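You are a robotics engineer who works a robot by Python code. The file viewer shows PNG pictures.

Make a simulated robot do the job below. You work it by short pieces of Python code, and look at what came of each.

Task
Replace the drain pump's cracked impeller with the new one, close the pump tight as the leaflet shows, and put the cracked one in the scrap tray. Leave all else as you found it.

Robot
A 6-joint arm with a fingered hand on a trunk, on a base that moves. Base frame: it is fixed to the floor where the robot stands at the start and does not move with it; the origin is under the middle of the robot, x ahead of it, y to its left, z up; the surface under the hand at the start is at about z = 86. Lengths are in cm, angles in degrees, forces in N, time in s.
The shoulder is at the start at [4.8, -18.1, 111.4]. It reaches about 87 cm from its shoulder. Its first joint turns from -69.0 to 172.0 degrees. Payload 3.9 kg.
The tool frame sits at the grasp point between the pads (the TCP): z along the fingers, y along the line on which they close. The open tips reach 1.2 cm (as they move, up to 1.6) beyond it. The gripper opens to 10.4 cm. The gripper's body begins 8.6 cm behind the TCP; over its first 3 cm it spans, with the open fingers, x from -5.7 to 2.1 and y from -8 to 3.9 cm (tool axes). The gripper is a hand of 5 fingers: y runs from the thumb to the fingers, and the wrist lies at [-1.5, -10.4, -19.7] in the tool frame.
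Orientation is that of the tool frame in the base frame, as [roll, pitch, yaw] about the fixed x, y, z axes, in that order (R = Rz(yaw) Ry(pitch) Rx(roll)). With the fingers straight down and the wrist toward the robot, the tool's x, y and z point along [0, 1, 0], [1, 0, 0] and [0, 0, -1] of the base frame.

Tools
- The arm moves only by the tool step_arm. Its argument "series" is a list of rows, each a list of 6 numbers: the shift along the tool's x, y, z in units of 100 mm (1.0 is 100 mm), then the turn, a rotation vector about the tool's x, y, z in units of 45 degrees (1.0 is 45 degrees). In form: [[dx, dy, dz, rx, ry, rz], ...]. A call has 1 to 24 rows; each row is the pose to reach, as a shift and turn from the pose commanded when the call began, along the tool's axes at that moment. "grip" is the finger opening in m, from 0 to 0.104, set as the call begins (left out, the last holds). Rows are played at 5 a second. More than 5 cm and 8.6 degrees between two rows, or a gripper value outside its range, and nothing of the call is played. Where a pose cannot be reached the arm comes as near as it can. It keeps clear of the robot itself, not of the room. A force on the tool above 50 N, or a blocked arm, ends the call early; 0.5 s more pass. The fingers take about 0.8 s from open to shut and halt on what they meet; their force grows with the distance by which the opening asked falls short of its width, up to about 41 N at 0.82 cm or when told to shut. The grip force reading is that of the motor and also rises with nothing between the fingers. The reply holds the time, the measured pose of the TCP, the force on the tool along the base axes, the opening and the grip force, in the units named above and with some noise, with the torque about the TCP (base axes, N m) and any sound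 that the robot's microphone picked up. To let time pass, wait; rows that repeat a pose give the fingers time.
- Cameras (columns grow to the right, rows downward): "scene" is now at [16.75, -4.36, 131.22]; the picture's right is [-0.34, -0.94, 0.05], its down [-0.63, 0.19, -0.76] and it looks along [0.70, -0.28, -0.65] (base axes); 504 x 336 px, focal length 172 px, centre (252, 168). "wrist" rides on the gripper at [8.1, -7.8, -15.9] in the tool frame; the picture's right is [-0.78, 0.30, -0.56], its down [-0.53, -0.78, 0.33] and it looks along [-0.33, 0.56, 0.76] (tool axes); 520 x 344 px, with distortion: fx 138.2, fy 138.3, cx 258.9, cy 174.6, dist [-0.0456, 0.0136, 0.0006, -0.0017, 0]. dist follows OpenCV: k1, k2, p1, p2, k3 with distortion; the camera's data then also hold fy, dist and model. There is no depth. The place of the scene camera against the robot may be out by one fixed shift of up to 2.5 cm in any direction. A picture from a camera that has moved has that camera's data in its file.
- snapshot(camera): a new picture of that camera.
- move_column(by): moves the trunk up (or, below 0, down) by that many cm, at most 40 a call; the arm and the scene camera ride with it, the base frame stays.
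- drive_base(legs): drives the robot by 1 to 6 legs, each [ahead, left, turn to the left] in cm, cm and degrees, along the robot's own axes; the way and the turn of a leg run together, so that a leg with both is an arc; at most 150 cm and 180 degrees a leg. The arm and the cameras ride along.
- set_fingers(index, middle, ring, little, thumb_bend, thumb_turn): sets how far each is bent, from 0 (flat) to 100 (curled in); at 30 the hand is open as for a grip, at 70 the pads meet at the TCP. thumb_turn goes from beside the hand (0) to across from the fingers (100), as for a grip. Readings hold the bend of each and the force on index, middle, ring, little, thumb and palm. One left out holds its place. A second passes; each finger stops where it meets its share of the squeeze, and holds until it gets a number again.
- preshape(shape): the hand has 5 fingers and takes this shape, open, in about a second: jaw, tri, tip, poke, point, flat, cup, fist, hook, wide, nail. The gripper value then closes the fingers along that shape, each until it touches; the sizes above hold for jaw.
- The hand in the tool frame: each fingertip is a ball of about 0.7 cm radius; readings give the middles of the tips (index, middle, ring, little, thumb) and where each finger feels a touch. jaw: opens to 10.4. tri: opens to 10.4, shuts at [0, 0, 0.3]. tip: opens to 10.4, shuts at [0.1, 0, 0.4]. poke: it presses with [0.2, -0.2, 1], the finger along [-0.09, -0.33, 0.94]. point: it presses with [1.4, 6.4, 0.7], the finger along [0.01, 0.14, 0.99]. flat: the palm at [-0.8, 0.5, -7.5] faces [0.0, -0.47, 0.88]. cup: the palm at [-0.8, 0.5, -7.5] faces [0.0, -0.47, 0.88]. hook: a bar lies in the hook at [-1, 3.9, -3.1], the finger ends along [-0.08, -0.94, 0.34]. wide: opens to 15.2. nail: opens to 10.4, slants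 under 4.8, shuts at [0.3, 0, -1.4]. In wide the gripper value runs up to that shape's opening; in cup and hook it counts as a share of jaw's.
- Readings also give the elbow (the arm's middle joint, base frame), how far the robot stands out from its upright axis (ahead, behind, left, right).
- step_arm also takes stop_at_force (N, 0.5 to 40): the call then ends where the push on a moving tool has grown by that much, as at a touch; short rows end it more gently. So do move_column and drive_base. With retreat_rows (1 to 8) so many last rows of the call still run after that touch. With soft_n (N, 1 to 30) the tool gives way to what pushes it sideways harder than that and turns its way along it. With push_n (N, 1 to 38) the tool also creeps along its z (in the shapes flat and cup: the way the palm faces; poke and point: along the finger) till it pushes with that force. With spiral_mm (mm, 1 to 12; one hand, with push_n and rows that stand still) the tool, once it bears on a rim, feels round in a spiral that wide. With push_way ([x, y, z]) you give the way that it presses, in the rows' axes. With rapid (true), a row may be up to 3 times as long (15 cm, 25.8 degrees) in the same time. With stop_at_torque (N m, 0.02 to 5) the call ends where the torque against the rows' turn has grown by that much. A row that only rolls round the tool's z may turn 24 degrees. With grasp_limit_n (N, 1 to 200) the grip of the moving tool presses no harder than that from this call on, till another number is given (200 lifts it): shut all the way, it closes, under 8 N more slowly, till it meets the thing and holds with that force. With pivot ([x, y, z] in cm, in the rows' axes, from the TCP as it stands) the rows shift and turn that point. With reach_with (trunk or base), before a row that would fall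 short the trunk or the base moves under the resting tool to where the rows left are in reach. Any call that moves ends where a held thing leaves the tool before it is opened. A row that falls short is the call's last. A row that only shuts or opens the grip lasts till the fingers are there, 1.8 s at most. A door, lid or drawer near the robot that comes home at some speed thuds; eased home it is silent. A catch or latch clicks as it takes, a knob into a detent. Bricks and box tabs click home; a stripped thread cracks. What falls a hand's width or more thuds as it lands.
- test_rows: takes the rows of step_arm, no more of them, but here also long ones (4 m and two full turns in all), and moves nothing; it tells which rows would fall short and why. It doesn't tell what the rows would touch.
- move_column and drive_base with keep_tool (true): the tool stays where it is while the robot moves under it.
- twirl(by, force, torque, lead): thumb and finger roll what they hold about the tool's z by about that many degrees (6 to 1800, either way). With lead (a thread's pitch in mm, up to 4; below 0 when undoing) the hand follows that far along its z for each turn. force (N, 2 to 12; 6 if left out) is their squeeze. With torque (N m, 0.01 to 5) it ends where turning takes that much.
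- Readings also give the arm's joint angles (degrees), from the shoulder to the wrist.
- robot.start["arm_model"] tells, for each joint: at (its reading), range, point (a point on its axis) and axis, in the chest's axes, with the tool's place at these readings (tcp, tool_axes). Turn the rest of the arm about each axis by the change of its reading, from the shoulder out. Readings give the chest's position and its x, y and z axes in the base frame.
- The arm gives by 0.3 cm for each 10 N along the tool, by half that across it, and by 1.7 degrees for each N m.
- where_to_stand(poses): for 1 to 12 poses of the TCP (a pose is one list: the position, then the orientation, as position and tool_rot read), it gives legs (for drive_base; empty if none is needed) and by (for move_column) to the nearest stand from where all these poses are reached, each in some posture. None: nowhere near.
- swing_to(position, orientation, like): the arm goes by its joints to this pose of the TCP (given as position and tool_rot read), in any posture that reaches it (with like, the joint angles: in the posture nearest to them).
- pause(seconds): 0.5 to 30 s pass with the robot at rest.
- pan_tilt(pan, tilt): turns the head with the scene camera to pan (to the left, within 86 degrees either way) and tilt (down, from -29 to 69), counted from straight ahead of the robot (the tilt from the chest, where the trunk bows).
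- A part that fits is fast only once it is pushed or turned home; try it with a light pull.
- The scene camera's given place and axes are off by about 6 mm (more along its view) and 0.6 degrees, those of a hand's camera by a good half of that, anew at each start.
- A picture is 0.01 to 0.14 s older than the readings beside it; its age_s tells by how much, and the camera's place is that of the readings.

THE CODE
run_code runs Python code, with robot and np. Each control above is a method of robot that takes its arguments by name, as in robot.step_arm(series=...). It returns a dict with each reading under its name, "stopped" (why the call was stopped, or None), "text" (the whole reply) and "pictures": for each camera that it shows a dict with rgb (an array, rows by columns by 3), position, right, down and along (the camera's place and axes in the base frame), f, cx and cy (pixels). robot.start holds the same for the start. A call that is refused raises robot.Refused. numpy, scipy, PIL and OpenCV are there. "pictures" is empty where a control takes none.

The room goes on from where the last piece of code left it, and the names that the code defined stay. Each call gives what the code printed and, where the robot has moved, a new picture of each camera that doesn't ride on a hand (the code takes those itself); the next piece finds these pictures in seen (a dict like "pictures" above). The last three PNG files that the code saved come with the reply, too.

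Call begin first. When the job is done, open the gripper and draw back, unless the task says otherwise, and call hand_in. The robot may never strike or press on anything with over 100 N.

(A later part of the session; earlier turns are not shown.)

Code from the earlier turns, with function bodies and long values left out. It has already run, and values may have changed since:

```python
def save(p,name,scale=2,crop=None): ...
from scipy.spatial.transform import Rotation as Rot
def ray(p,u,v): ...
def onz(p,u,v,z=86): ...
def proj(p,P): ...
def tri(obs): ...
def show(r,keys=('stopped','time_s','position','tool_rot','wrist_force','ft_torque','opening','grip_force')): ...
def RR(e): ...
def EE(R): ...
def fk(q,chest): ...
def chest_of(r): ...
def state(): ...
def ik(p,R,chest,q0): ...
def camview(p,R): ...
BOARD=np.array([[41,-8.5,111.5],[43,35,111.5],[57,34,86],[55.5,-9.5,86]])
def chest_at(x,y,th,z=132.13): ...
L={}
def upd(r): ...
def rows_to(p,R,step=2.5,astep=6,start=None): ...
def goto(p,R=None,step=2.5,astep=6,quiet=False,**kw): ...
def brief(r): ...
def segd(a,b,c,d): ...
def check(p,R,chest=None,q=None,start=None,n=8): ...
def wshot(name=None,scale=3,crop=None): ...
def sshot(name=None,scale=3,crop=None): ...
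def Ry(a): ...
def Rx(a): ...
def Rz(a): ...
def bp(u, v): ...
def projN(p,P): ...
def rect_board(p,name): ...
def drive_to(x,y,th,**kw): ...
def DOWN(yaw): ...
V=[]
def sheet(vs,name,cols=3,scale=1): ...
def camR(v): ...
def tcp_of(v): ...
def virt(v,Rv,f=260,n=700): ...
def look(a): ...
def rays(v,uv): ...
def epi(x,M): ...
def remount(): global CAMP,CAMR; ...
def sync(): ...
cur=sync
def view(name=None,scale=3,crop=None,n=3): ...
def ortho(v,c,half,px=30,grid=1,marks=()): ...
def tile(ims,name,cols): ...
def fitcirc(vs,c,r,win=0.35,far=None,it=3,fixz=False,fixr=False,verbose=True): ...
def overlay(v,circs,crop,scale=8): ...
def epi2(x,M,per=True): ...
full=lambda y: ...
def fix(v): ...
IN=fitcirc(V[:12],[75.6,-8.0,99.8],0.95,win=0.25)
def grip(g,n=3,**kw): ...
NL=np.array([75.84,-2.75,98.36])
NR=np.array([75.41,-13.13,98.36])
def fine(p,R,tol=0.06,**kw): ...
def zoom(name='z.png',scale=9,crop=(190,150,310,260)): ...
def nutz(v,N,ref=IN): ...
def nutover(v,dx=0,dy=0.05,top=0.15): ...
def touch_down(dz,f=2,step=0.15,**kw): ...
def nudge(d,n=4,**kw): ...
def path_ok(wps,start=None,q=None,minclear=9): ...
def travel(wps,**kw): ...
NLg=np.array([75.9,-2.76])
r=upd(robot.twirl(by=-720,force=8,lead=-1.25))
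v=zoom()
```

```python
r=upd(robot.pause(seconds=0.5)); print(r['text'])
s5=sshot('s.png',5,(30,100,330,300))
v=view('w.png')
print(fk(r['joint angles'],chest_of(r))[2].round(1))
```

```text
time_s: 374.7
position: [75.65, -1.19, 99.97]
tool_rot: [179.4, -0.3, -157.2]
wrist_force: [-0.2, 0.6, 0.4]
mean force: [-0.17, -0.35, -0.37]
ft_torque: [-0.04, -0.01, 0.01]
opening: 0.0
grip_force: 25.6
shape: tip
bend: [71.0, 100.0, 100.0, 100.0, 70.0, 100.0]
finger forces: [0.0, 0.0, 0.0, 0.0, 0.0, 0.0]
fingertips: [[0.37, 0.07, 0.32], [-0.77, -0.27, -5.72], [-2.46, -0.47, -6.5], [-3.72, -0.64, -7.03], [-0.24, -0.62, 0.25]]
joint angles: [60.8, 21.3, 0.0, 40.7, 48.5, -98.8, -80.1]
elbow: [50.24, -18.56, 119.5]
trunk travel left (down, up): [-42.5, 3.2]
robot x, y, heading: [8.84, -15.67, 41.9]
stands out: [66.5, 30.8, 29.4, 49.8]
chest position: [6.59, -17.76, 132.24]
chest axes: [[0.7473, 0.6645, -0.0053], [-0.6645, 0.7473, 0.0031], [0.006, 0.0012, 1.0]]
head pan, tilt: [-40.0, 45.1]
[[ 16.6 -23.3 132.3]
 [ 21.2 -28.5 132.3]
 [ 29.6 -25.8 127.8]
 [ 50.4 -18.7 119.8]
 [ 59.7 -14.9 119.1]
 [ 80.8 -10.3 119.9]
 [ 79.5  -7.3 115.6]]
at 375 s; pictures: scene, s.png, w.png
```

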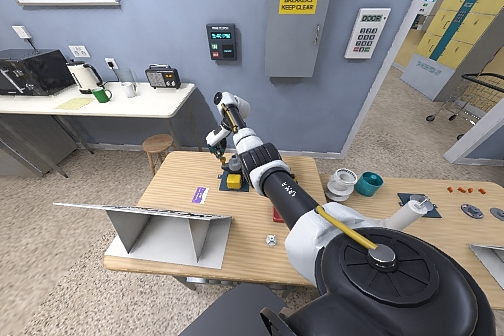

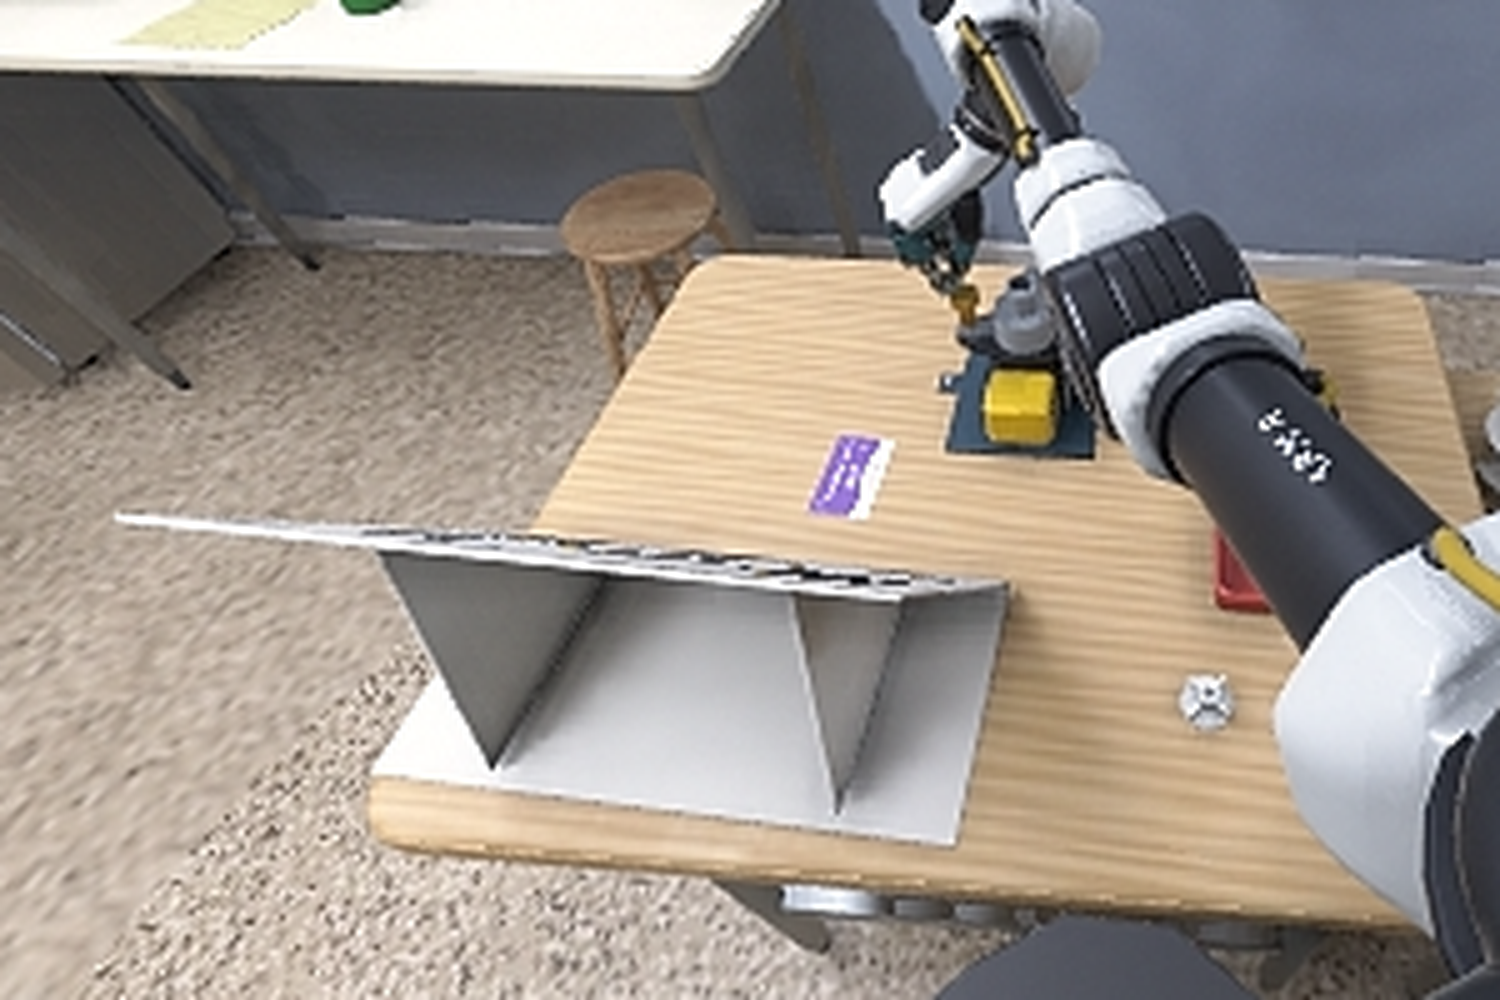

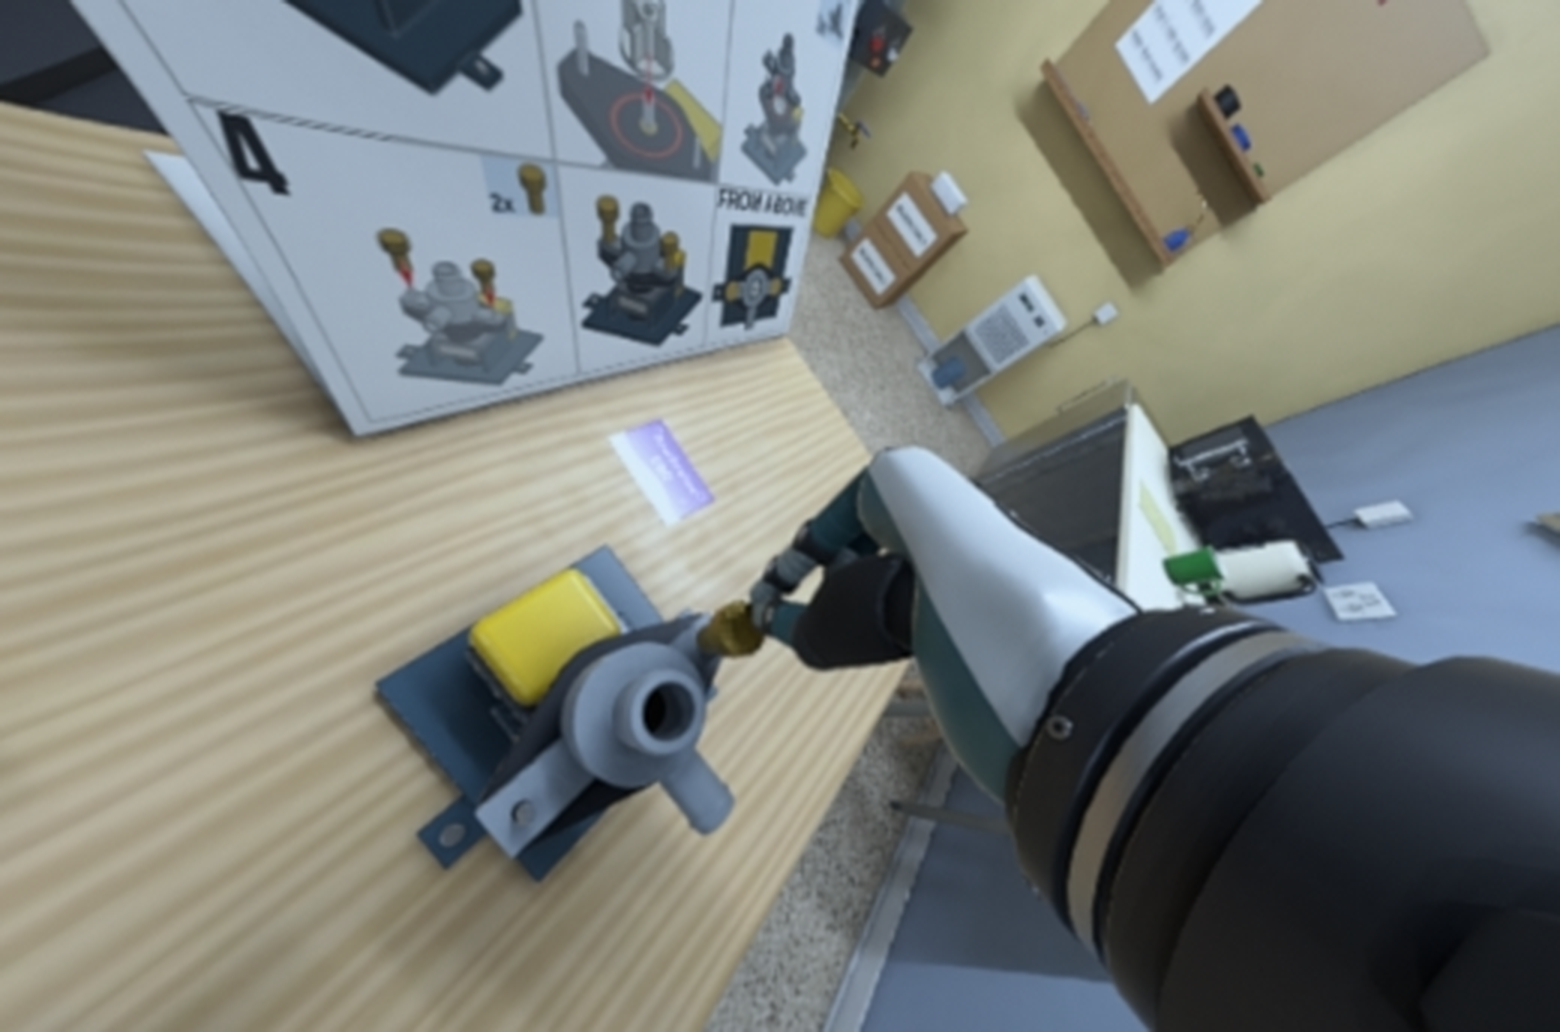

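```python
def px3(v,u,w_,z,s=3): return onz(v,(u+.5)/s-.5,(w_+.5)/s-.5,z)
print('before',px3(V[0],229,695,86.1),px3(V[2],197,641,86.1),px3(V[0],270,150,86.1),px3(V[2],590,272,86.1))
print('now',px3(v,357,435,86.1),px3(v,787,337,86.1),px3(v,145,151,86.1))
for a in [(955,843),(370,774),(1007,585)]: print(onz(s5,a[0]/5+30,a[1]/5+100,86.1))
print('earlier scene px',onz(s5,232,262.5,86.1),onz(s5,112,255,86.1))
print('top',onz(s5,900/5+30,600/5+100,112),onz(s5,115/5+30,516/5+100,112))
ch=chest_of(L['r'])
for N in (NL,NR):
    q=np.array([32,18,0,84,17,-80,0.])
    for yaw in list(range(130,221,15))+list(range(115,20,-15)):
        if yaw==115:q=np.array([32,18,0,84,17,-80,0.])
        q,e=ik(N,DOWN(yaw),ch,q);pts=fk(q,ch)[2]
        print(yaw,q.round(),round(e,1),pts[3].round(),round(min(segd(pts[1],pts[3],BOARD[0],BOARD[1]),segd(pts[3],pts[5],BOARD[0],BOARD[1])),1))
```

```text
before [ 55.4  -10.55  86.1 ] [ 55.32 -10.28  86.1 ] [57.37 32.18 86.1 ] [57.09 31.66 86.1 ]
now [54.18 -8.22 86.1 ] [58.2  33.09 86.1 ] [35.35 -6.65 86.1 ]
[34.9  -5.23 86.1 ]
[38.04 36.98 86.1 ]
[54.06 -6.58 86.1 ]
earlier scene px [36.88 -8.74 86.1 ] [38.06 34.11 86.1 ]
top [ 39.01  -5.17 112.  ] [ 42.6   37.66 112.  ]
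130 [ 32.  18.   0.  84.  17. -79.  -0.] 0.0 [ 42. -23. 107.] 14.1
145 [ 34.  21.   0.  81.  30. -80. -15.] 0.0 [ 44. -25. 108.] 15.9
160 [ 38.  24.   0.  76.  41. -83. -31.] 0.0 [ 46. -25. 110.] 16.7
175 [ 43.  25.   0.  67.  48. -88. -48.] 0.0 [ 47. -24. 112.] 16.4
190 [ 51.  24.   0.  54.  51. -93. -66.] 0.0 [ 49. -22. 115.] 15.9
205 [ 65.  22.   0.  29.  46. -96. -89.] 0.0 [ 51. -18. 122.] 17.3
220 [  71.   20.    0.   19.   42.  -99. -104.] 1.8 [ 51. -17. 125.] 18.6
115 [ 32.  14.   0.  84.   4. -80.  14.] 0.0 [ 41. -21. 107.] 11.9
100 [ 33.  10.   0.  81.  -9. -81.  27.] 0.0 [ 40. -19. 107.] 9.5
85 [ 36.   7.   0.  76. -20. -84.  41.] 0.0 [ 40. -17. 107.] 7.3
70 [ 39.   4.   0.  69. -28. -88.  56.] 0.0 [ 40. -15. 109.] 5.4
55 [ 44.   3.   0.  60. -34. -92.  70.] 0.0 [ 41. -13. 110.] 3.9
40 [ 49.   2.   0.  49. -36. -97.  85.] 0.0 [ 42. -11. 113.] 3.3
25 [  57.    2.    0.   34.  -35. -100.  102.] 0.0 [ 44. -10. 117.] 6.0
130 [ 18.  37.   0.  96.  35. -76.   5.] 0.0 [ 43. -36. 108.] 24.5
145 [ 20.  40.   0.  93.  48. -76. -11.] 0.0 [ 44. -37. 110.] 26.4
160 [ 24.  41.   0.  87.  59. -79. -29.] 0.0 [ 45. -36. 111.] 26.3
175 [ 30.  40.   0.  78.  65. -86. -47.] 0.0 [ 47. -34. 112.] 25.0
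190 [ 38.  38.   0.  68.  66. -96. -64.] 0.0 [ 49. -31. 114.] 23.2
205 [  48.   34.    0.   54.   62. -105.  -83.] 0.0 [ 50. -28. 116.] 21.2
220 [  61.   30.    0.   32.   50. -109. -105.] 0.0 [ 52. -23. 121.] 20.3
115 [ 19.  32.   0.  97.  21. -80.  19.] 0.0 [ 42. -34. 107.] 21.9
100 [ 21.  26.   0.  96.   7. -84.  31.] 0.0 [ 41. -31. 105.] 19.0
85 [ 24.  21.   0.  92.  -5. -89.  42.] 0.0 [ 40. -27. 105.] 16.2
70 [ 27.  17.   0.  87. -15. -93.  53.] 0.0 [ 40. -24. 105.] 13.7
55 [ 31.  14.   0.  80. -23. -98.  65.] 0.0 [ 41. -22. 106.] 11.7
40 [  36.   12.    0.   72.  -28. -103.   77.] 0.0 [ 42. -19. 108.] 10.2
25 [  41.   11.    0.   62.  -30. -108.   90.] 0.0 [ 43. -17. 110.] 9.0
at 375 s; pictures: none, as the robot has not moved
```

```python
BOARD0=BOARD.copy()
BOARD=np.array([[38.8,-6.5,111.8],[42.5,36.5,111.8],[58.2,34.5,86],[54.2,-8.2,86]])
p,R=cur(); goto(p+[0,0,2.5],R,step=1,stop_at_force=5); grip(3.6)
va=view()
travel([([*NL[:2],102],DOWN(170))]); vb=view()
travel([([*NL[:2],102],DOWN(130))]); vc=view()
x=fitcirc([va,vb,vc],NL+[0,0,.1],1.3,far=-0.2,fixr=True,win=0.4); fitcirc([va,vb,vc],IN[:3],IN[3],win=0.3)
tile([overlay(v,[x,[*x[:2],x[2]-3.5,.8]],(205,170,275,240),7) for v in (va,vb,vc)],'t.png',3)
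```

```text
t 376.4 P [75.6, -1.16, 102.35] [179.4, -0.3, -157.3] F [-0.5, -1.0, 0.1] T [0.02, -0.04, 0.0] op 0.0 gf 24.7 ff [0.2, 0.0, 0.0, 0.1, 0.1, 0.0] | stop: None | joints allow a turn about the tool's z of: [190.0, 0.0]
path: err 0.00 clear 18 [ 43.  25.   0.  74.  47. -90. -40.]
t 380.1 P [75.85, -2.64, 101.97] [-179.9, -0.1, 170.0] F [0.9, -0.4, -0.5] T [-0.02, -0.01, -0.01] op 3.56 gf 0.0 ff [0.1, 0.0, 0.0, 0.0, 0.0, 0.1] | stop: None | joints allow a turn about the tool's z of: [160.0, -40.0]
path: err 0.00 clear 17 [ 35.  19.   0.  87.  18. -85.   0.]
t 381.9 P [75.96, -2.6, 102.18] [-179.8, -0.2, 130.0] F [0.0, 0.2, -0.5] T [0.01, 0.0, -0.01] op 3.56 gf 0.1 ff [0.0, 0.1, 0.0, 0.0, 0.0, 0.1] | stop: None | joints allow a turn about the tool's z of: [120.0, -80.0]
[75.963 -2.689 98.128  1.3  ] n 81 med 0.026
[ 72.397 -11.153 113.82    0.248] n 48 med 0.001
at 382 s; pictures: scene, t.png
```

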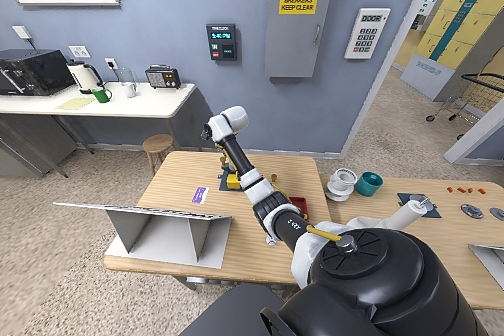

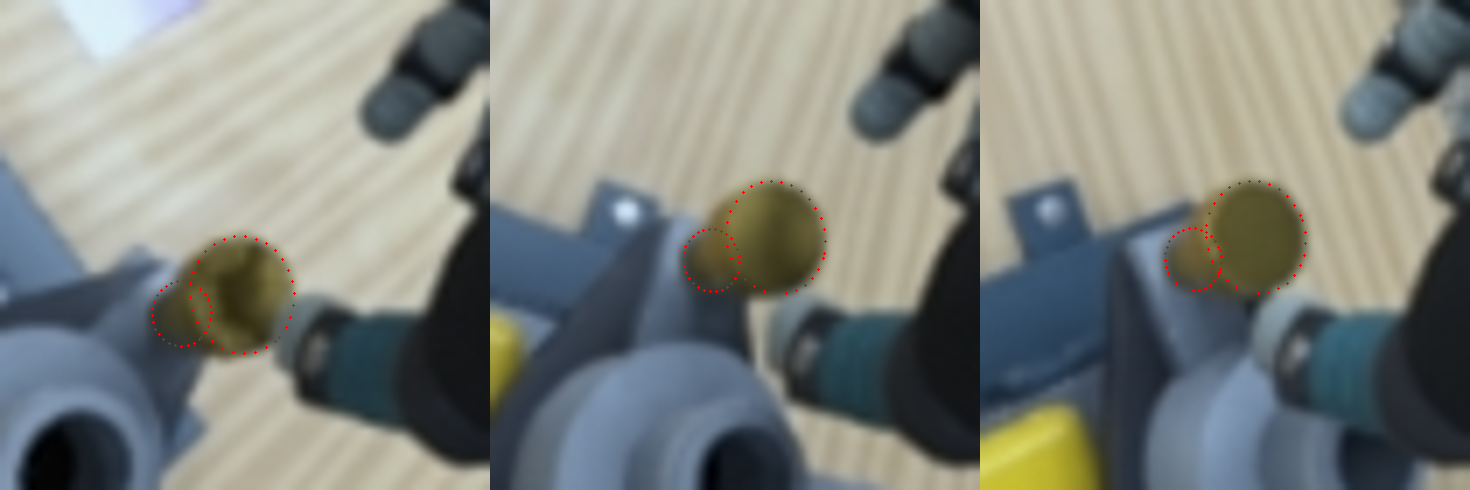

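```python
def roll(a,dz=0,step=6,hold=0,**kw):
    # a: yaw change in degrees (+ = anticlockwise from above = undo); dz up
    n=int(np.ceil(abs(a)/step))
    rows=[[0,0,-dz/10*k/n,0,0,-a/45*k/n] for k in range(1,n+1)]; rows+=[rows[-1]]*hold
    return upd(robot.step_arm(series=rows,**kw))
grip(3.4,n=2)
goto([75.88,-2.73,99.5],DOWN(130),quiet=True)
fine([75.88,-2.73,98.3],DOWN(130),step=0.4,stop_at_force=4)
for a in (20,15,10,-45,-15,-10,-5):
    r=roll(a,step=3,stop_at_force=3.5); print(r['tool_rot'],np.array2string(cur()[0],precision=2),r['finger forces'],r['elbow'],r['stopped'])
    if r['stopped']: break
s5=sshot('s.png',5,(130,100,380,300))
```

```text
at [75.8  -2.62 98.21] [-179.96   -0.13  130.05]
[180.0, 0.1, 150.0] [75.84 -2.63 98.31] [0.1, 0.1, 0.0, 0.1, 0.2, 0.1] [44.2, -24.36, 108.69] None
[-179.9, 0.2, 165.0] [75.81 -2.65 98.35] [0.0, 0.1, 0.1, 0.0, 1.7, 0.1] [46.0, -24.17, 110.65] None
[-179.8, -0.1, 174.7] [75.66 -2.39 98.32] [0.0, 0.0, 0.0, 0.0, 4.0, 0.0] [46.86, -23.72, 112.04] None
[179.8, 0.1, 130.0] [75.84 -2.47 98.4 ] [0.0, 0.1, 0.0, 0.0, 0.0, 0.0] [42.2, -23.08, 107.42] None
[-179.9, -0.1, 115.1] [75.82 -2.49 98.31] [0.0, 0.0, 0.0, 0.1, 0.1, 0.1] [41.11, -21.29, 106.63] None
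[-179.9, 0.0, 104.8] [75.91 -2.5  98.3 ] [0.1, 0.0, 0.0, 0.0, 0.0, 0.0] [40.45, -19.65, 106.66] None
[180.0, 0.0, 100.0] [76.09 -2.53 98.35] [0.0, 0.0, 0.0, 0.0, 0.0, 0.0] [40.3, -18.7, 106.37] None
at 398 s; pictures: scene, s.png
```

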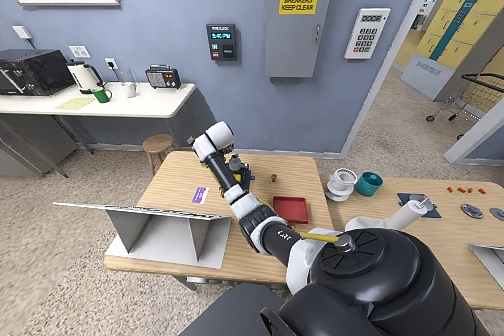

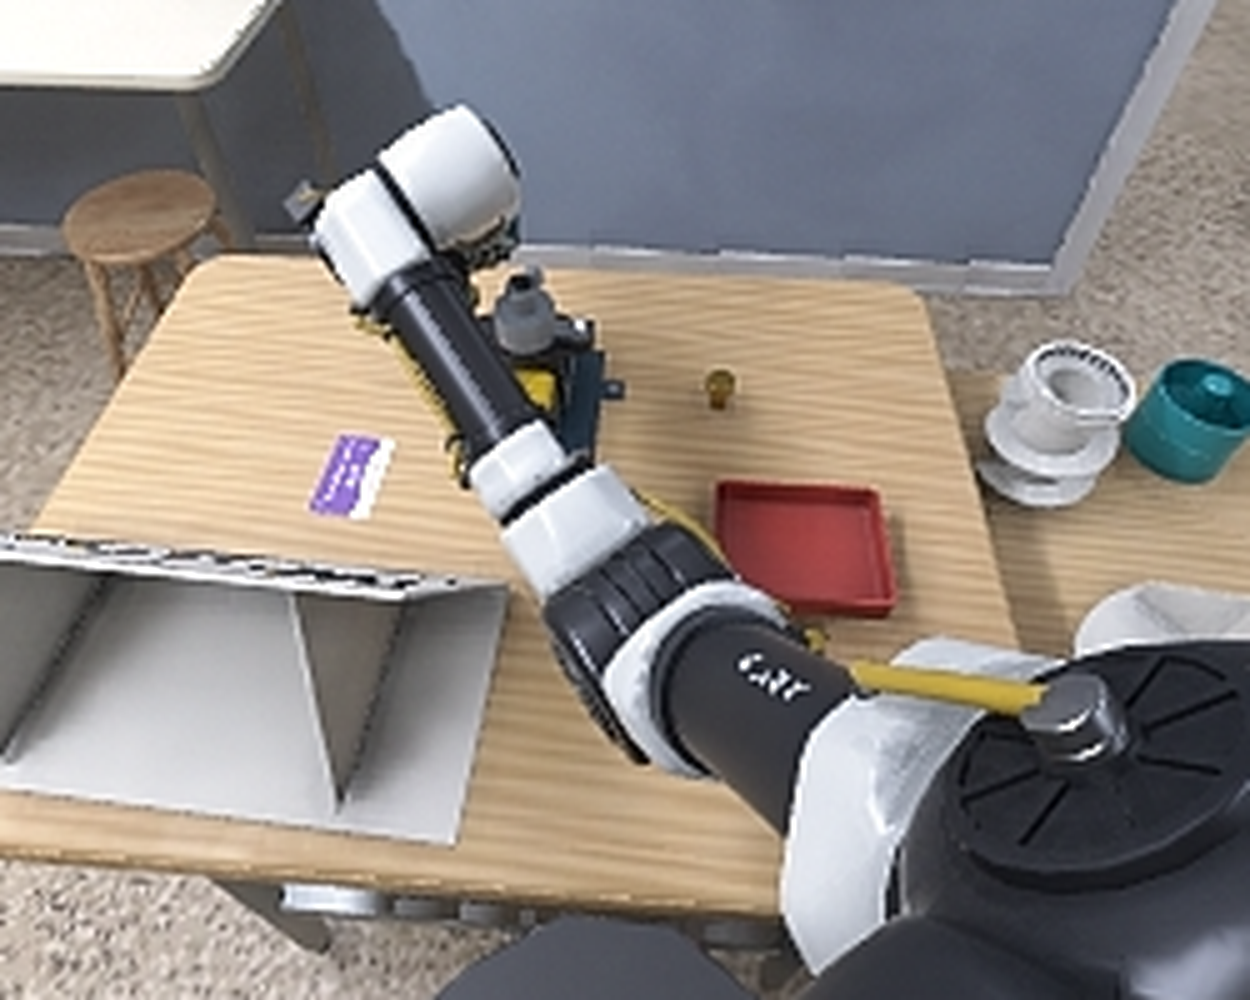

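```python
def center(p,yaw,tol=0.12):
    p0,R0_=cur()
    if np.linalg.norm(p0-p)>tol or np.degrees(Rot.from_matrix(R0_.T@DOWN(yaw)).magnitude())>0.6:
        r=goto(p,DOWN(yaw),quiet=True,step=0.5,astep=6)
def undo_stroke(xy,z,y0=95,a=60,pitch=0.125):
    center(np.r_[xy,z],y0)
    r=grip(0,n=2,grasp_limit_n=12)
    if r['opening']<1.7 or r['opening']>2.6: brief(r); return 'badgrip'
    t=r['touch']
    r=roll(a,dz=pitch*a/360,step=6,hold=2); f1=r['mean force'];tq=r['ft_torque'][2]
    if r['stopped']: brief(r); return 'stopped'
    r=upd(robot.step_arm(series=[[0,0,-0.015,0,0,0]]*4)); f2=r['mean force']
    print('z %.2f'%z,'touch',t[0],t[4],'F',f1,'tq',tq,'pull',f2[2],'op',r['opening'])
    if f2[2]>-1.5:
        r=upd(robot.step_arm(series=[[0,0,-0.02,0,0,0]]*4)); print('  more pull',r['mean force'])
        if r['mean force'][2]>-1.5: return 'off'
        upd(robot.step_arm(series=[[0,0,0.02,0,0,0]]*1))
    upd(robot.step_arm(series=[[0,0,0.015,0,0,0]]*2))
    grip(3.4,n=1)
    r=roll(-a,step=8)
    return 'on'
zL=98.3;nstroke=0
for i in range(6):
    s_=undo_stroke([75.88,-2.73],zL); nstroke+=1; zL+=0.021
    if s_!='on': print(s_);break
v=zoom();print(nutz(v,NL))
```

```text
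z 98.30 touch [0.03, 1.48, 0.4] [0.2, -1.2, 0.29] F [5.91, -1.19, 0.01] tq -0.04 pull -2.89 op 2.2
z 98.32 touch [0.1, 1.24, 0.47] [0.11, -1.43, 0.31] F [1.89, 0.48, 0.3] tq -0.03 pull -2.54 op 1.92
z 98.34 touch [0.1, 1.31, 0.37] [0.23, -1.27, 0.19] F [7.23, 0.42, 0.35] tq -0.05 pull -2.2 op 1.97
z 98.36 touch [0.12, 1.42, 0.41] [0.08, -1.25, 0.3] F [5.22, -1.84, 0.27] tq -0.04 pull -1.3 op 2.15
  more pull [7.39, -0.13, -3.18]
z 98.38 touch [0.18, 1.28, 0.39] [0.06, -1.39, 0.27] F [5.21, 0.82, 0.11] tq -0.06 pull -1.58 op 2.01
z 98.41 touch [0.11, 1.41, 0.37] [0.06, -1.23, 0.3] F [4.84, -2.15, 0.26] tq 0.0 pull -1.47 op 2.39
  more pull [5.72, -1.9, -4.91]
Traceback (most recent call last):
  File "code47", line 27, in <module>
    v=zoom();print(nutz(v,NL))
                   ~~~~^^^^^^
  File "code32", line 4, in nutz
    b=fitcirc([v],ref[:3],ref[3],win=0.3,fixz=True,fixr=True,verbose=False)
  File "code25", line 21, in fitcirc
    s=least_squares(f,x,loss='cauchy',f_scale=0.04);x=s.x
  File "code25", line 19, in f
    Q=O+D*((y[2]-O[:,2])/D[:,2])[:,None]
                 ~^^^^^
IndexError: too many indices for array: array is 1-dimensional, but 2 were indexed
at 462 s; pictures: scene, z.png
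```

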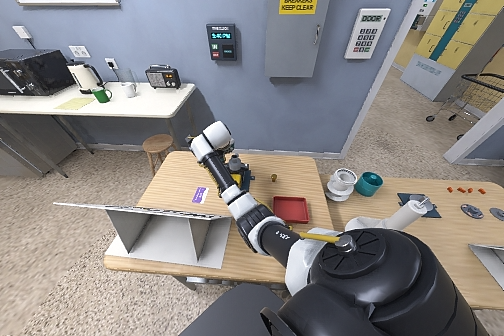

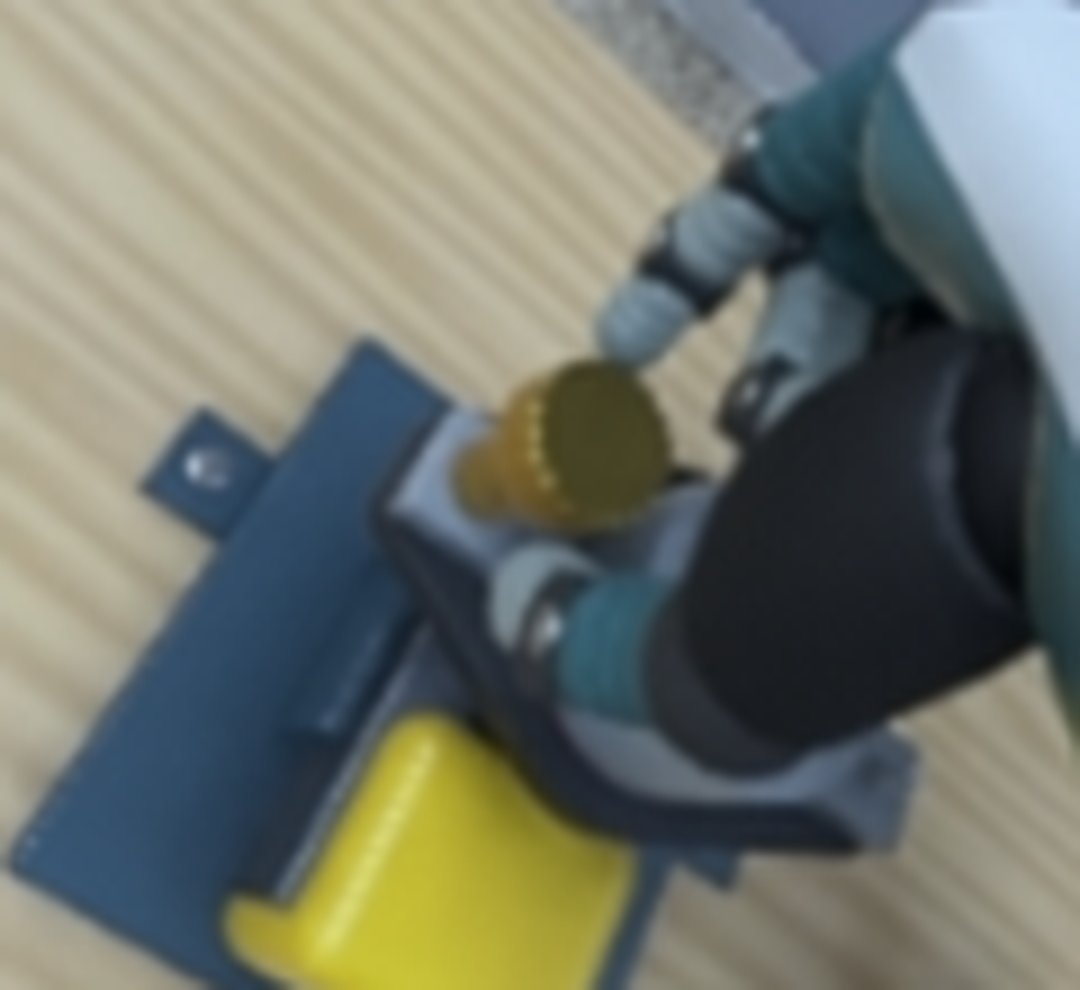

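```python
def roll(a,dz=0,step=6,hold=0,shift=(0,0),**kw):
    n=int(np.ceil(abs(a)/step)); t=RR(L['r']['tool_rot']).T@np.array([shift[0],shift[1],0])/10
    rows=[[float(t[0]*k/n),float(t[1]*k/n),-dz/10*k/n,0,0,-a/45*k/n] for k in range(1,n+1)]; rows+=[rows[-1]]*hold
    return upd(robot.step_arm(series=rows,**kw))
def undo_stroke(xy,z,y0=95,a=60,pitch=0.125,sh=(0.12,0)):
    center(np.r_[xy,z],y0)
    r=grip(0,n=4,grasp_limit_n=12)
    if r['opening']<1.7 or r['opening']>2.6: brief(r); return 'badgrip'
    t=r['touch']
    r=roll(a,dz=pitch*a/360,step=6,hold=2,shift=sh); f1=r['mean force'];tq=r['ft_torque'][2]
    if r['stopped']: brief(r); return 'stopped'
    r=upd(robot.step_arm(series=[[0,0,-0.015,0,0,0]]*4)); f2=r['mean force']
    print('z %.2f'%z,'touch',t[0],t[4],'F',f1,'tq',tq,'pull',f2[2],'op',r['opening'])
    if f2[2]>-1.5:
        r=upd(robot.step_arm(series=[[0,0,-0.02,0,0,0]]*4)); print('  more pull',r['mean force'])
        if r['mean force'][2]>-1.5: return 'off'
        upd(robot.step_arm(series=[[0,0,0.02,0,0,0]]*1))
    upd(robot.step_arm(series=[[0,0,0.015,0,0,0]]*2))
    grip(3.4,n=1)
    r=roll(-a,step=8,shift=(-sh[0],-sh[1]))
    return 'on'
for i in range(10):
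    s_=undo_stroke([75.9,-2.75],zL); nstroke+=1; zL+=0.021
    if s_!='on': print(s_);break
v=zoom();print(nstroke,fitcirc([v],[*NL[:2],zL+.05],1.3,far=-0.2,fixz=True,fixr=True))
```

```text
z 98.43 touch [0.19, 1.47, 0.37] [0.19, -1.29, 0.18] F [3.52, -0.91, 0.14] tq -0.04 pull -1.28 op 2.34
  more pull [4.23, -0.13, -4.93]
z 98.45 touch [0.09, 1.28, 0.37] [0.14, -1.35, 0.3] F [3.01, 0.04, 0.2] tq -0.03 pull -2.72 op 2.17
z 98.47 touch [0.16, 1.42, 0.33] [0.21, -1.39, 0.28] F [2.07, 0.74, -0.14] tq -0.02 pull -1.81 op 2.38
z 98.49 touch [0.23, 1.47, 0.36] [0.07, -1.27, 0.25] F [3.08, -0.14, -0.24] tq -0.04 pull -2.7 op 2.23
z 98.51 touch [0.17, 1.4, 0.31] [0.16, -1.3, 0.31] F [3.62, -0.28, -0.22] tq -0.05 pull -2.15 op 2.0
z 98.53 touch [0.1, 1.39, 0.44] [0.11, -1.35, 0.3] F [3.01, -0.54, 0.24] tq -0.03 pull -1.23 op 1.88
  more pull [4.08, 0.13, -4.58]
z 98.55 touch [0.08, 1.24, 0.48] [0.19, -1.26, 0.35] F [2.15, 0.62, -0.08] tq -0.03 pull -1.01 op 2.13
  more pull [2.7, 1.14, -4.19]
z 98.57 touch [0.21, 1.25, 0.47] [0.18, -1.35, 0.24] F [2.93, 0.04, -0.23] tq -0.02 pull -1.7 op 2.18
z 98.59 touch [0.11, 1.33, 0.36] [0.06, -1.33, 0.29] F [3.91, -0.05, 0.01] tq -0.01 pull -2.75 op 1.97
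z 98.62 touch [0.13, 1.4, 0.43] [0.12, -1.3, 0.31] F [2.71, 0.04, -0.17] tq -0.03 pull -1.25 op 2.01
  more pull [3.98, 0.25, -4.6]
[75.803 -2.73  98.686  1.3  ] n 17 med 0.005
16 [75.8  -2.73 98.69  1.3 ]
at 565 s; pictures: scene, z.png
```

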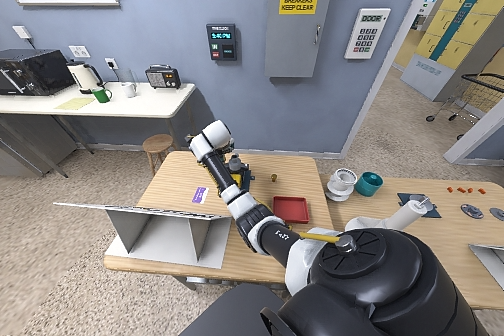

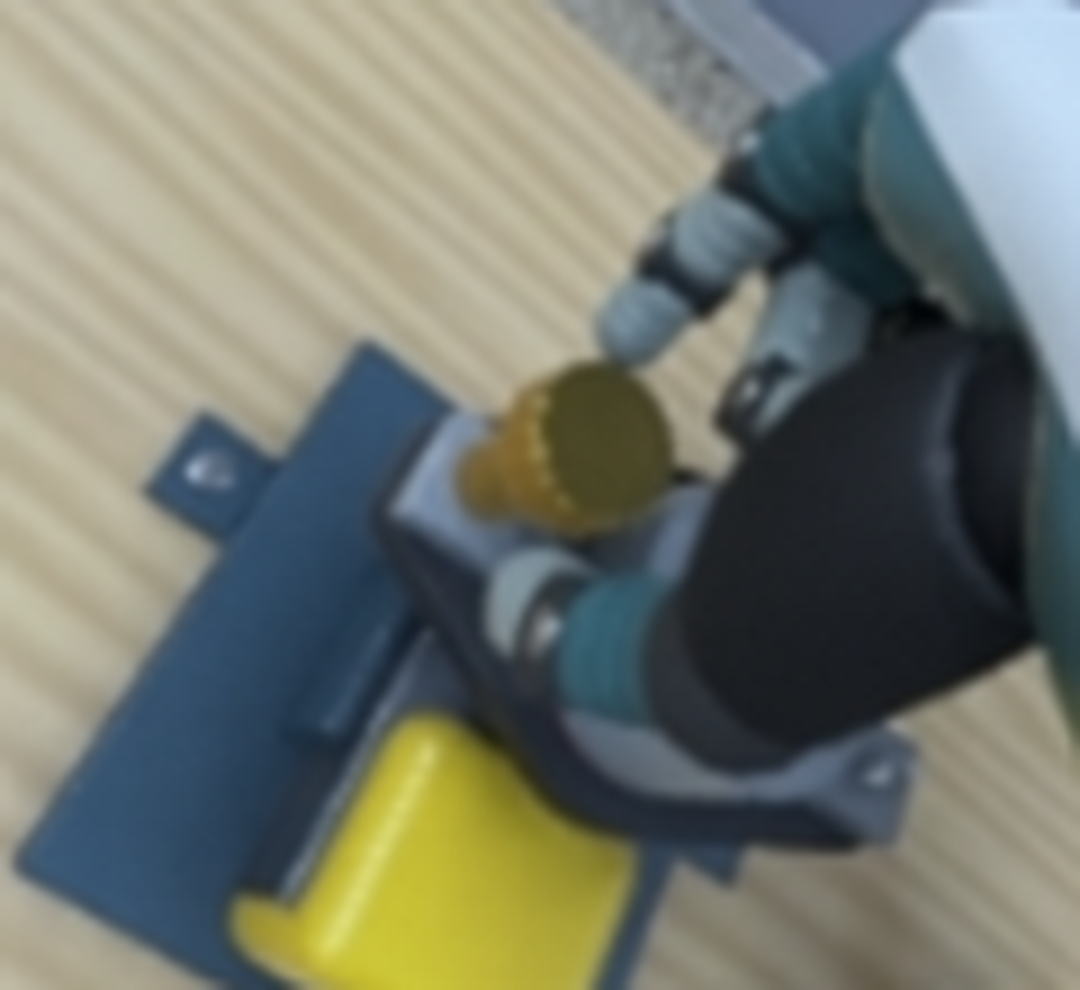

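```python
for i in range(14):
    s_=undo_stroke([75.88,-2.72],zL,sh=(0.2,0)); nstroke+=1; zL+=0.021
    if s_!='on': print(s_);break
v=zoom();print(nstroke,cur()[0])
```

```text
z 98.64 touch [0.06, 1.41, 0.51] [0.09, -1.3, 0.29] F [1.99, 1.04, 0.11] tq 0.0 pull -1.93 op 1.92
z 98.66 touch [0.06, 1.41, 0.43] [0.03, -1.3, 0.39] F [1.0, 1.1, 0.28] tq -0.02 pull -1.45 op 2.19
  more pull [0.58, 1.07, -5.77]
z 98.68 touch [0.11, 1.4, 0.44] [0.15, -1.17, 0.15] F [1.9, 0.45, -0.59] tq 0.0 pull -2.35 op 2.19
z 98.70 touch [0.13, 1.36, 0.39] [0.13, -1.23, 0.33] F [3.39, 0.7, 0.37] tq -0.07 pull -1.72 op 2.07
z 98.72 touch [0.15, 1.3, 0.41] [0.12, -1.29, 0.28] F [-0.11, 0.34, -0.31] tq -0.02 pull -0.66 op 2.1
  more pull [0.44, 0.12, -0.72]
off
21 [76.14 -2.71 99.1 ]
at 612 s; pictures: scene, z.png
```

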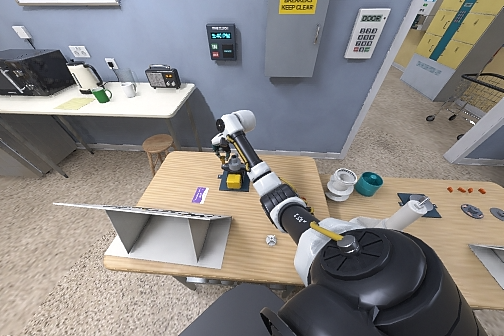

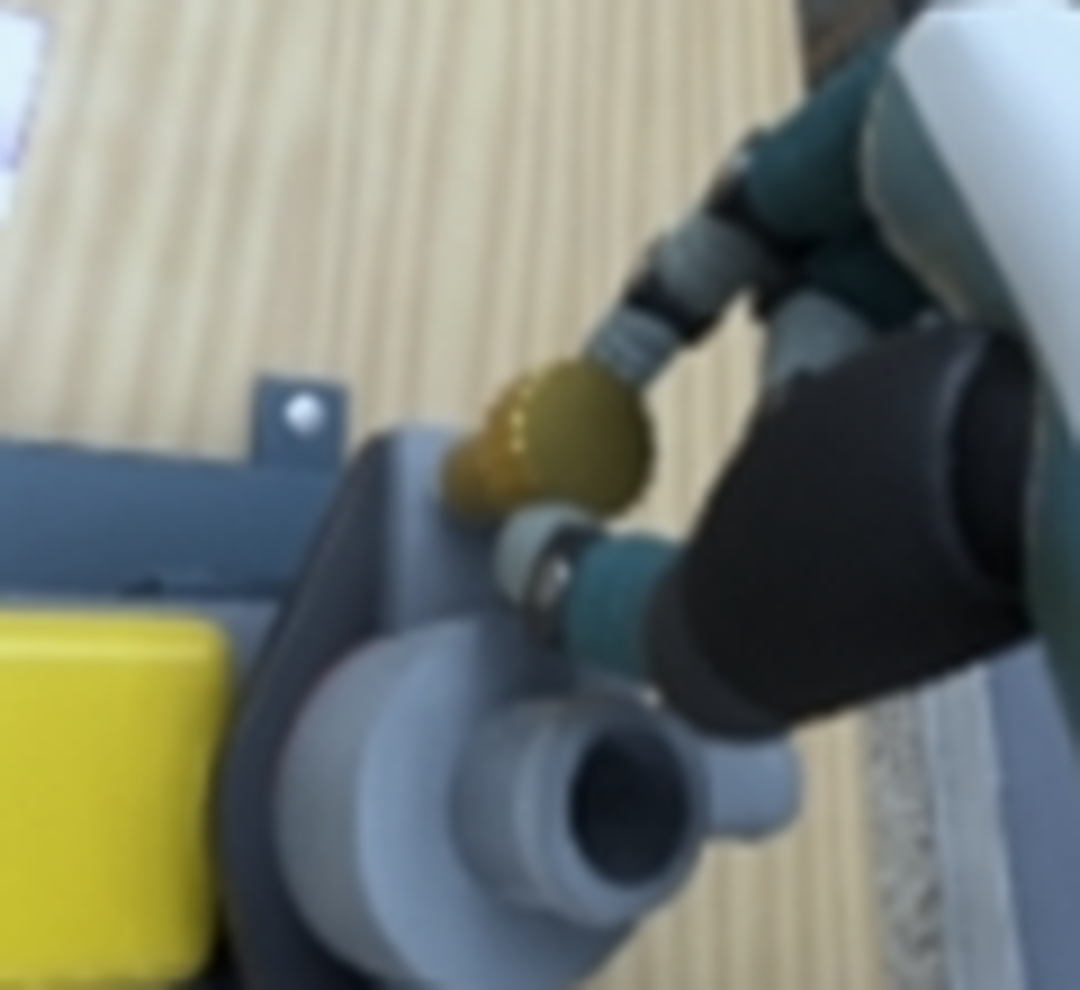

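```python
p,R=cur()
r=goto(p+[0,0,1.5],R,step=0.4,stop_at_force=4)
if not r['stopped']: r=goto(p+[0,0,5.5],R,step=0.8,stop_at_force=4)
v=view(); tile([nutover(v)],'t.png',1)
for spot,yaw in (([74,-33.5],120),([74,-33.5],135),([80,-32],120),([69,-20.5],140),([70,-32],110)):
    print(spot,yaw,path_ok([([75.8,-2.7,105],DOWN(130)),([75,-17,105],DOWN(yaw)),([75,-21,99],DOWN(yaw)),([*spot,95.5],DOWN(yaw)),([*spot,89.4],DOWN(yaw))]))
```

```text
t 613.7 P [76.12, -2.69, 100.75] [-179.9, 0.5, 155.0] F [0.0, -0.4, -0.7] T [0.02, 0.01, 0.01] op 2.1 gf 12.4 ff [10.4, 0.0, 0.0, 0.0, 10.6, 0.1] | stop: None | touch: [[0.26, 1.3, 0.39], -, -, -, [0.11, -1.26, 0.29]] / joints allow a turn about the tool's z of: [140.0, -50.0]
t 615.7 P [76.01, -2.74, 104.55] [-179.9, 0.5, 155.0] F [0.3, -0.4, -0.4] T [0.0, 0.02, 0.03] op 2.1 gf 11.9 ff [10.4, 0.0, 0.0, 0.1, 10.5, 0.0] | stop: None | touch: [[0.19, 1.36, 0.36], -, -, -, [0.24, -1.23, 0.27]] / joints allow a turn about the tool's z of: [140.0, -50.0]
path: err 3.04 clear 17 [-30.  74.   0.  94.  49. -27.  33.]
[74, -33.5] 120 False
path: err 2.47 clear 17 [-27.  76.   0.  91.  79. -27.  -5.]
[74, -33.5] 135 False
path: err 0.00 clear 17 [ -0.  56.   0.  79.  55. -47.   3.]
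[80, -32] 120 True
path: err 0.00 clear 17 [ -9.  51.   0. 103.  49. -52.   3.]
[69, -20.5] 140 True
path: err 4.31 clear 17 [-46.  81.   0. 101.  16. -26.  83.]
[70, -32] 110 False
at 616 s; pictures: scene, t.png
```

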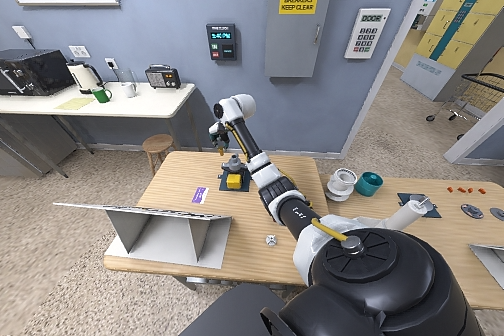

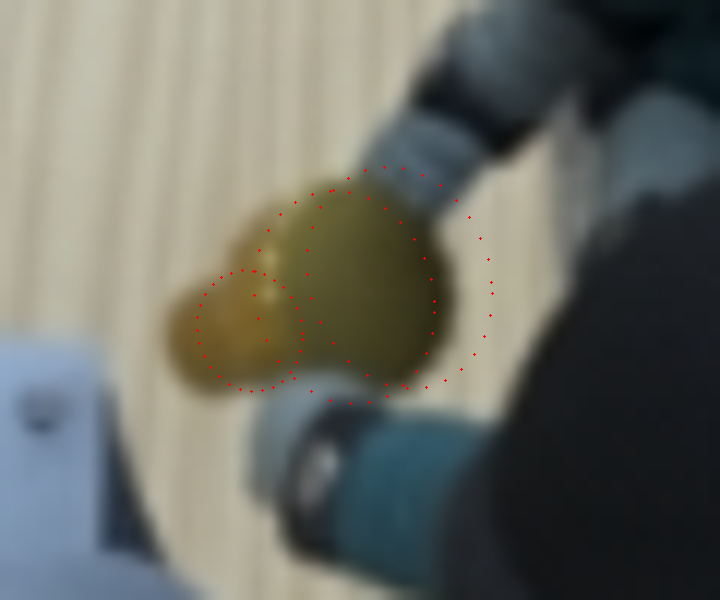

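```python
travel([([75.8,-2.7,105.5],DOWN(140)),([73,-17,105],DOWN(140)),([70,-20,99],DOWN(140)),([69,-20.5,95],DOWN(140))],step=1.5)
r=goto([69,-20.5,90.6],DOWN(140),step=0.8,stop_at_force=3)
def set_down(maxd=1.5,f=1.5):
    r=touch_down(maxd,f=2.5,step=0.1)
    for i in range(6):
        r=upd(robot.pause(seconds=0.6))
        if r['mean force'][2]>f*0.6: break
        r=nudge([0,0,-0.06])
    print(cur()[0],r['mean force'])
grip(0,n=2,grasp_limit_n=8)
set_down()
v=view(); tile([nutover(v)],'t.png',1)
```

```text
path: err 0.00 clear 18 [-14.  64.   0. 110.  53. -49.  13.]
t 622.7 P [69.05, -20.52, 95.12] [179.6, 0.0, 140.0] F [0.3, -0.4, -1.6] T [-0.01, -0.01, 0.0] op 2.12 gf 11.7 ff [10.4, 0.0, 0.1, 0.0, 10.6, 0.0] | stop: None | touch: [[0.23, 1.31, 0.43], -, -, -, [0.11, -1.27, 0.33]] / joints allow a turn about the tool's z of: [110.0, -90.0]
t 624.9 P [68.83, -20.71, 90.56] [-179.7, -0.3, 139.9] F [-0.3, 0.0, -0.9] T [0.0, 0.02, -0.01] op 2.12 gf 12.1 ff [10.7, 0.0, 0.1, 0.0, 10.6, 0.0] | stop: None | touch: [[0.17, 1.33, 0.36], -, -, -, [0.08, -1.32, 0.24]] / joints allow a turn about the tool's z of: [130.0, -90.0]
t 628.8 P [68.85, -20.78, 89.52] [-179.7, -0.3, 139.9] F [-0.4, -0.3, 0.5] T [0.0, -0.03, 0.0] op 2.2 gf 7.8 ff [7.2, 0.0, 0.0, 0.1, 7.7, 0.0] | stop: stopped in row 13: the force on the tool changed by as much as was asked; the commanded pose now lies on the row's line, as far along as the tool got | touch: [[0.17, 1.33, 0.38], -, -, -, [0.18, -1.3, 0.21]] / joints allow a turn about the tool's z of: [130.0, -90.0] / stopped in row 13: the force on the tool changed by as much as was asked; the commanded pose now lies on the row's line, as far along as the tool got
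nudge [0, 0, -0.06] P [68.83, -20.75, 89.51] meanF [-0.02, -0.69, 0.7] T [0.04, 0.02, -0.01] op 2.2 None
nudge [0, 0, -0.06] P [68.88, -20.74, 89.47] meanF [-0.46, -0.73, 2.91] T [-0.03, 0.03, 0.01] op 2.21 None
[ 68.98 -20.74  89.6 ] [-0.4, -0.61, 2.7]
at 632 s; pictures: scene, t.png
```

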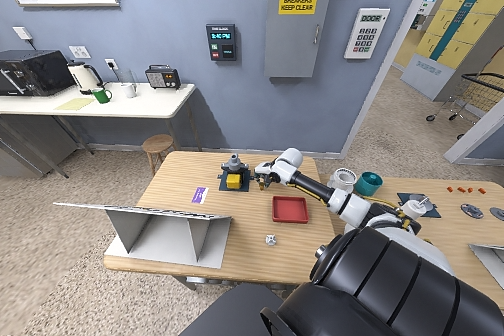

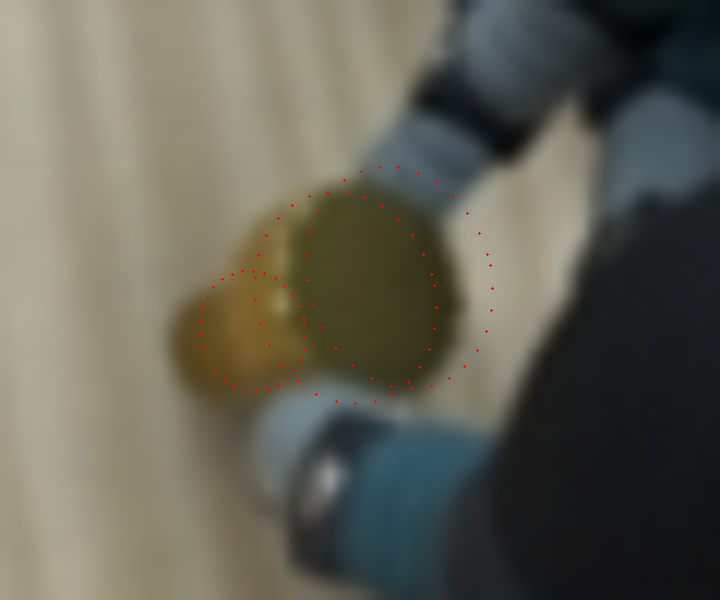

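```python
r=nudge([0,0,0.05])
r=grip(0,n=3,grasp_limit_n=2)
r=grip(3.4,n=4); v1=view()
r=grip(4.4,n=2)
p,R=cur(); goto(p+[0,0,5],R,step=1); v2=view('w.png')
PKL=fitcirc([v1,v2],[68.7,-20.6,89.46],1.3,far=-0.3,fixr=True,fixz=True,win=0.45)[:3]
travel([([72,-18,99],DOWN(140)),([75,-16,103],DOWN(140))],step=1.5)
v3=view('w2.png',8,(150,110,290,240))
```

```text
nudge [0, 0, 0.05] P [68.85, -20.75, 89.48] meanF [0.34, -0.65, 1.23] T [0.0, 0.01, 0.02] op 2.24 None
t 638.5 P [68.78, -20.61, 94.66] [-179.7, -0.4, 139.9] F [0.1, 0.3, -0.4] T [-0.04, 0.0, 0.0] op 4.39 gf 0.0 ff [0.0, 0.0, 0.0, 0.1, 0.1, 0.0] | stop: None | joints allow a turn about the tool's z of: [110.0, -90.0]
[ 68.694 -20.536  89.46    1.3  ] n 52 med 0.032
path: err 0.00 clear 31 [ 17.  49.   0. 101.  52. -76.   0.]
t 641.3 P [75.0, -16.09, 103.15] [180.0, 0.0, 140.0] F [0.5, 0.5, 0.5] T [0.0, 0.04, 0.02] op 4.39 gf 0.1 ff [0.0, 0.0, 0.1, 0.0, 0.0, 0.1] | stop: None | joints allow a turn about the tool's z of: [110.0, -70.0]
at 641 s; pictures: scene, w.png, w2.png
```

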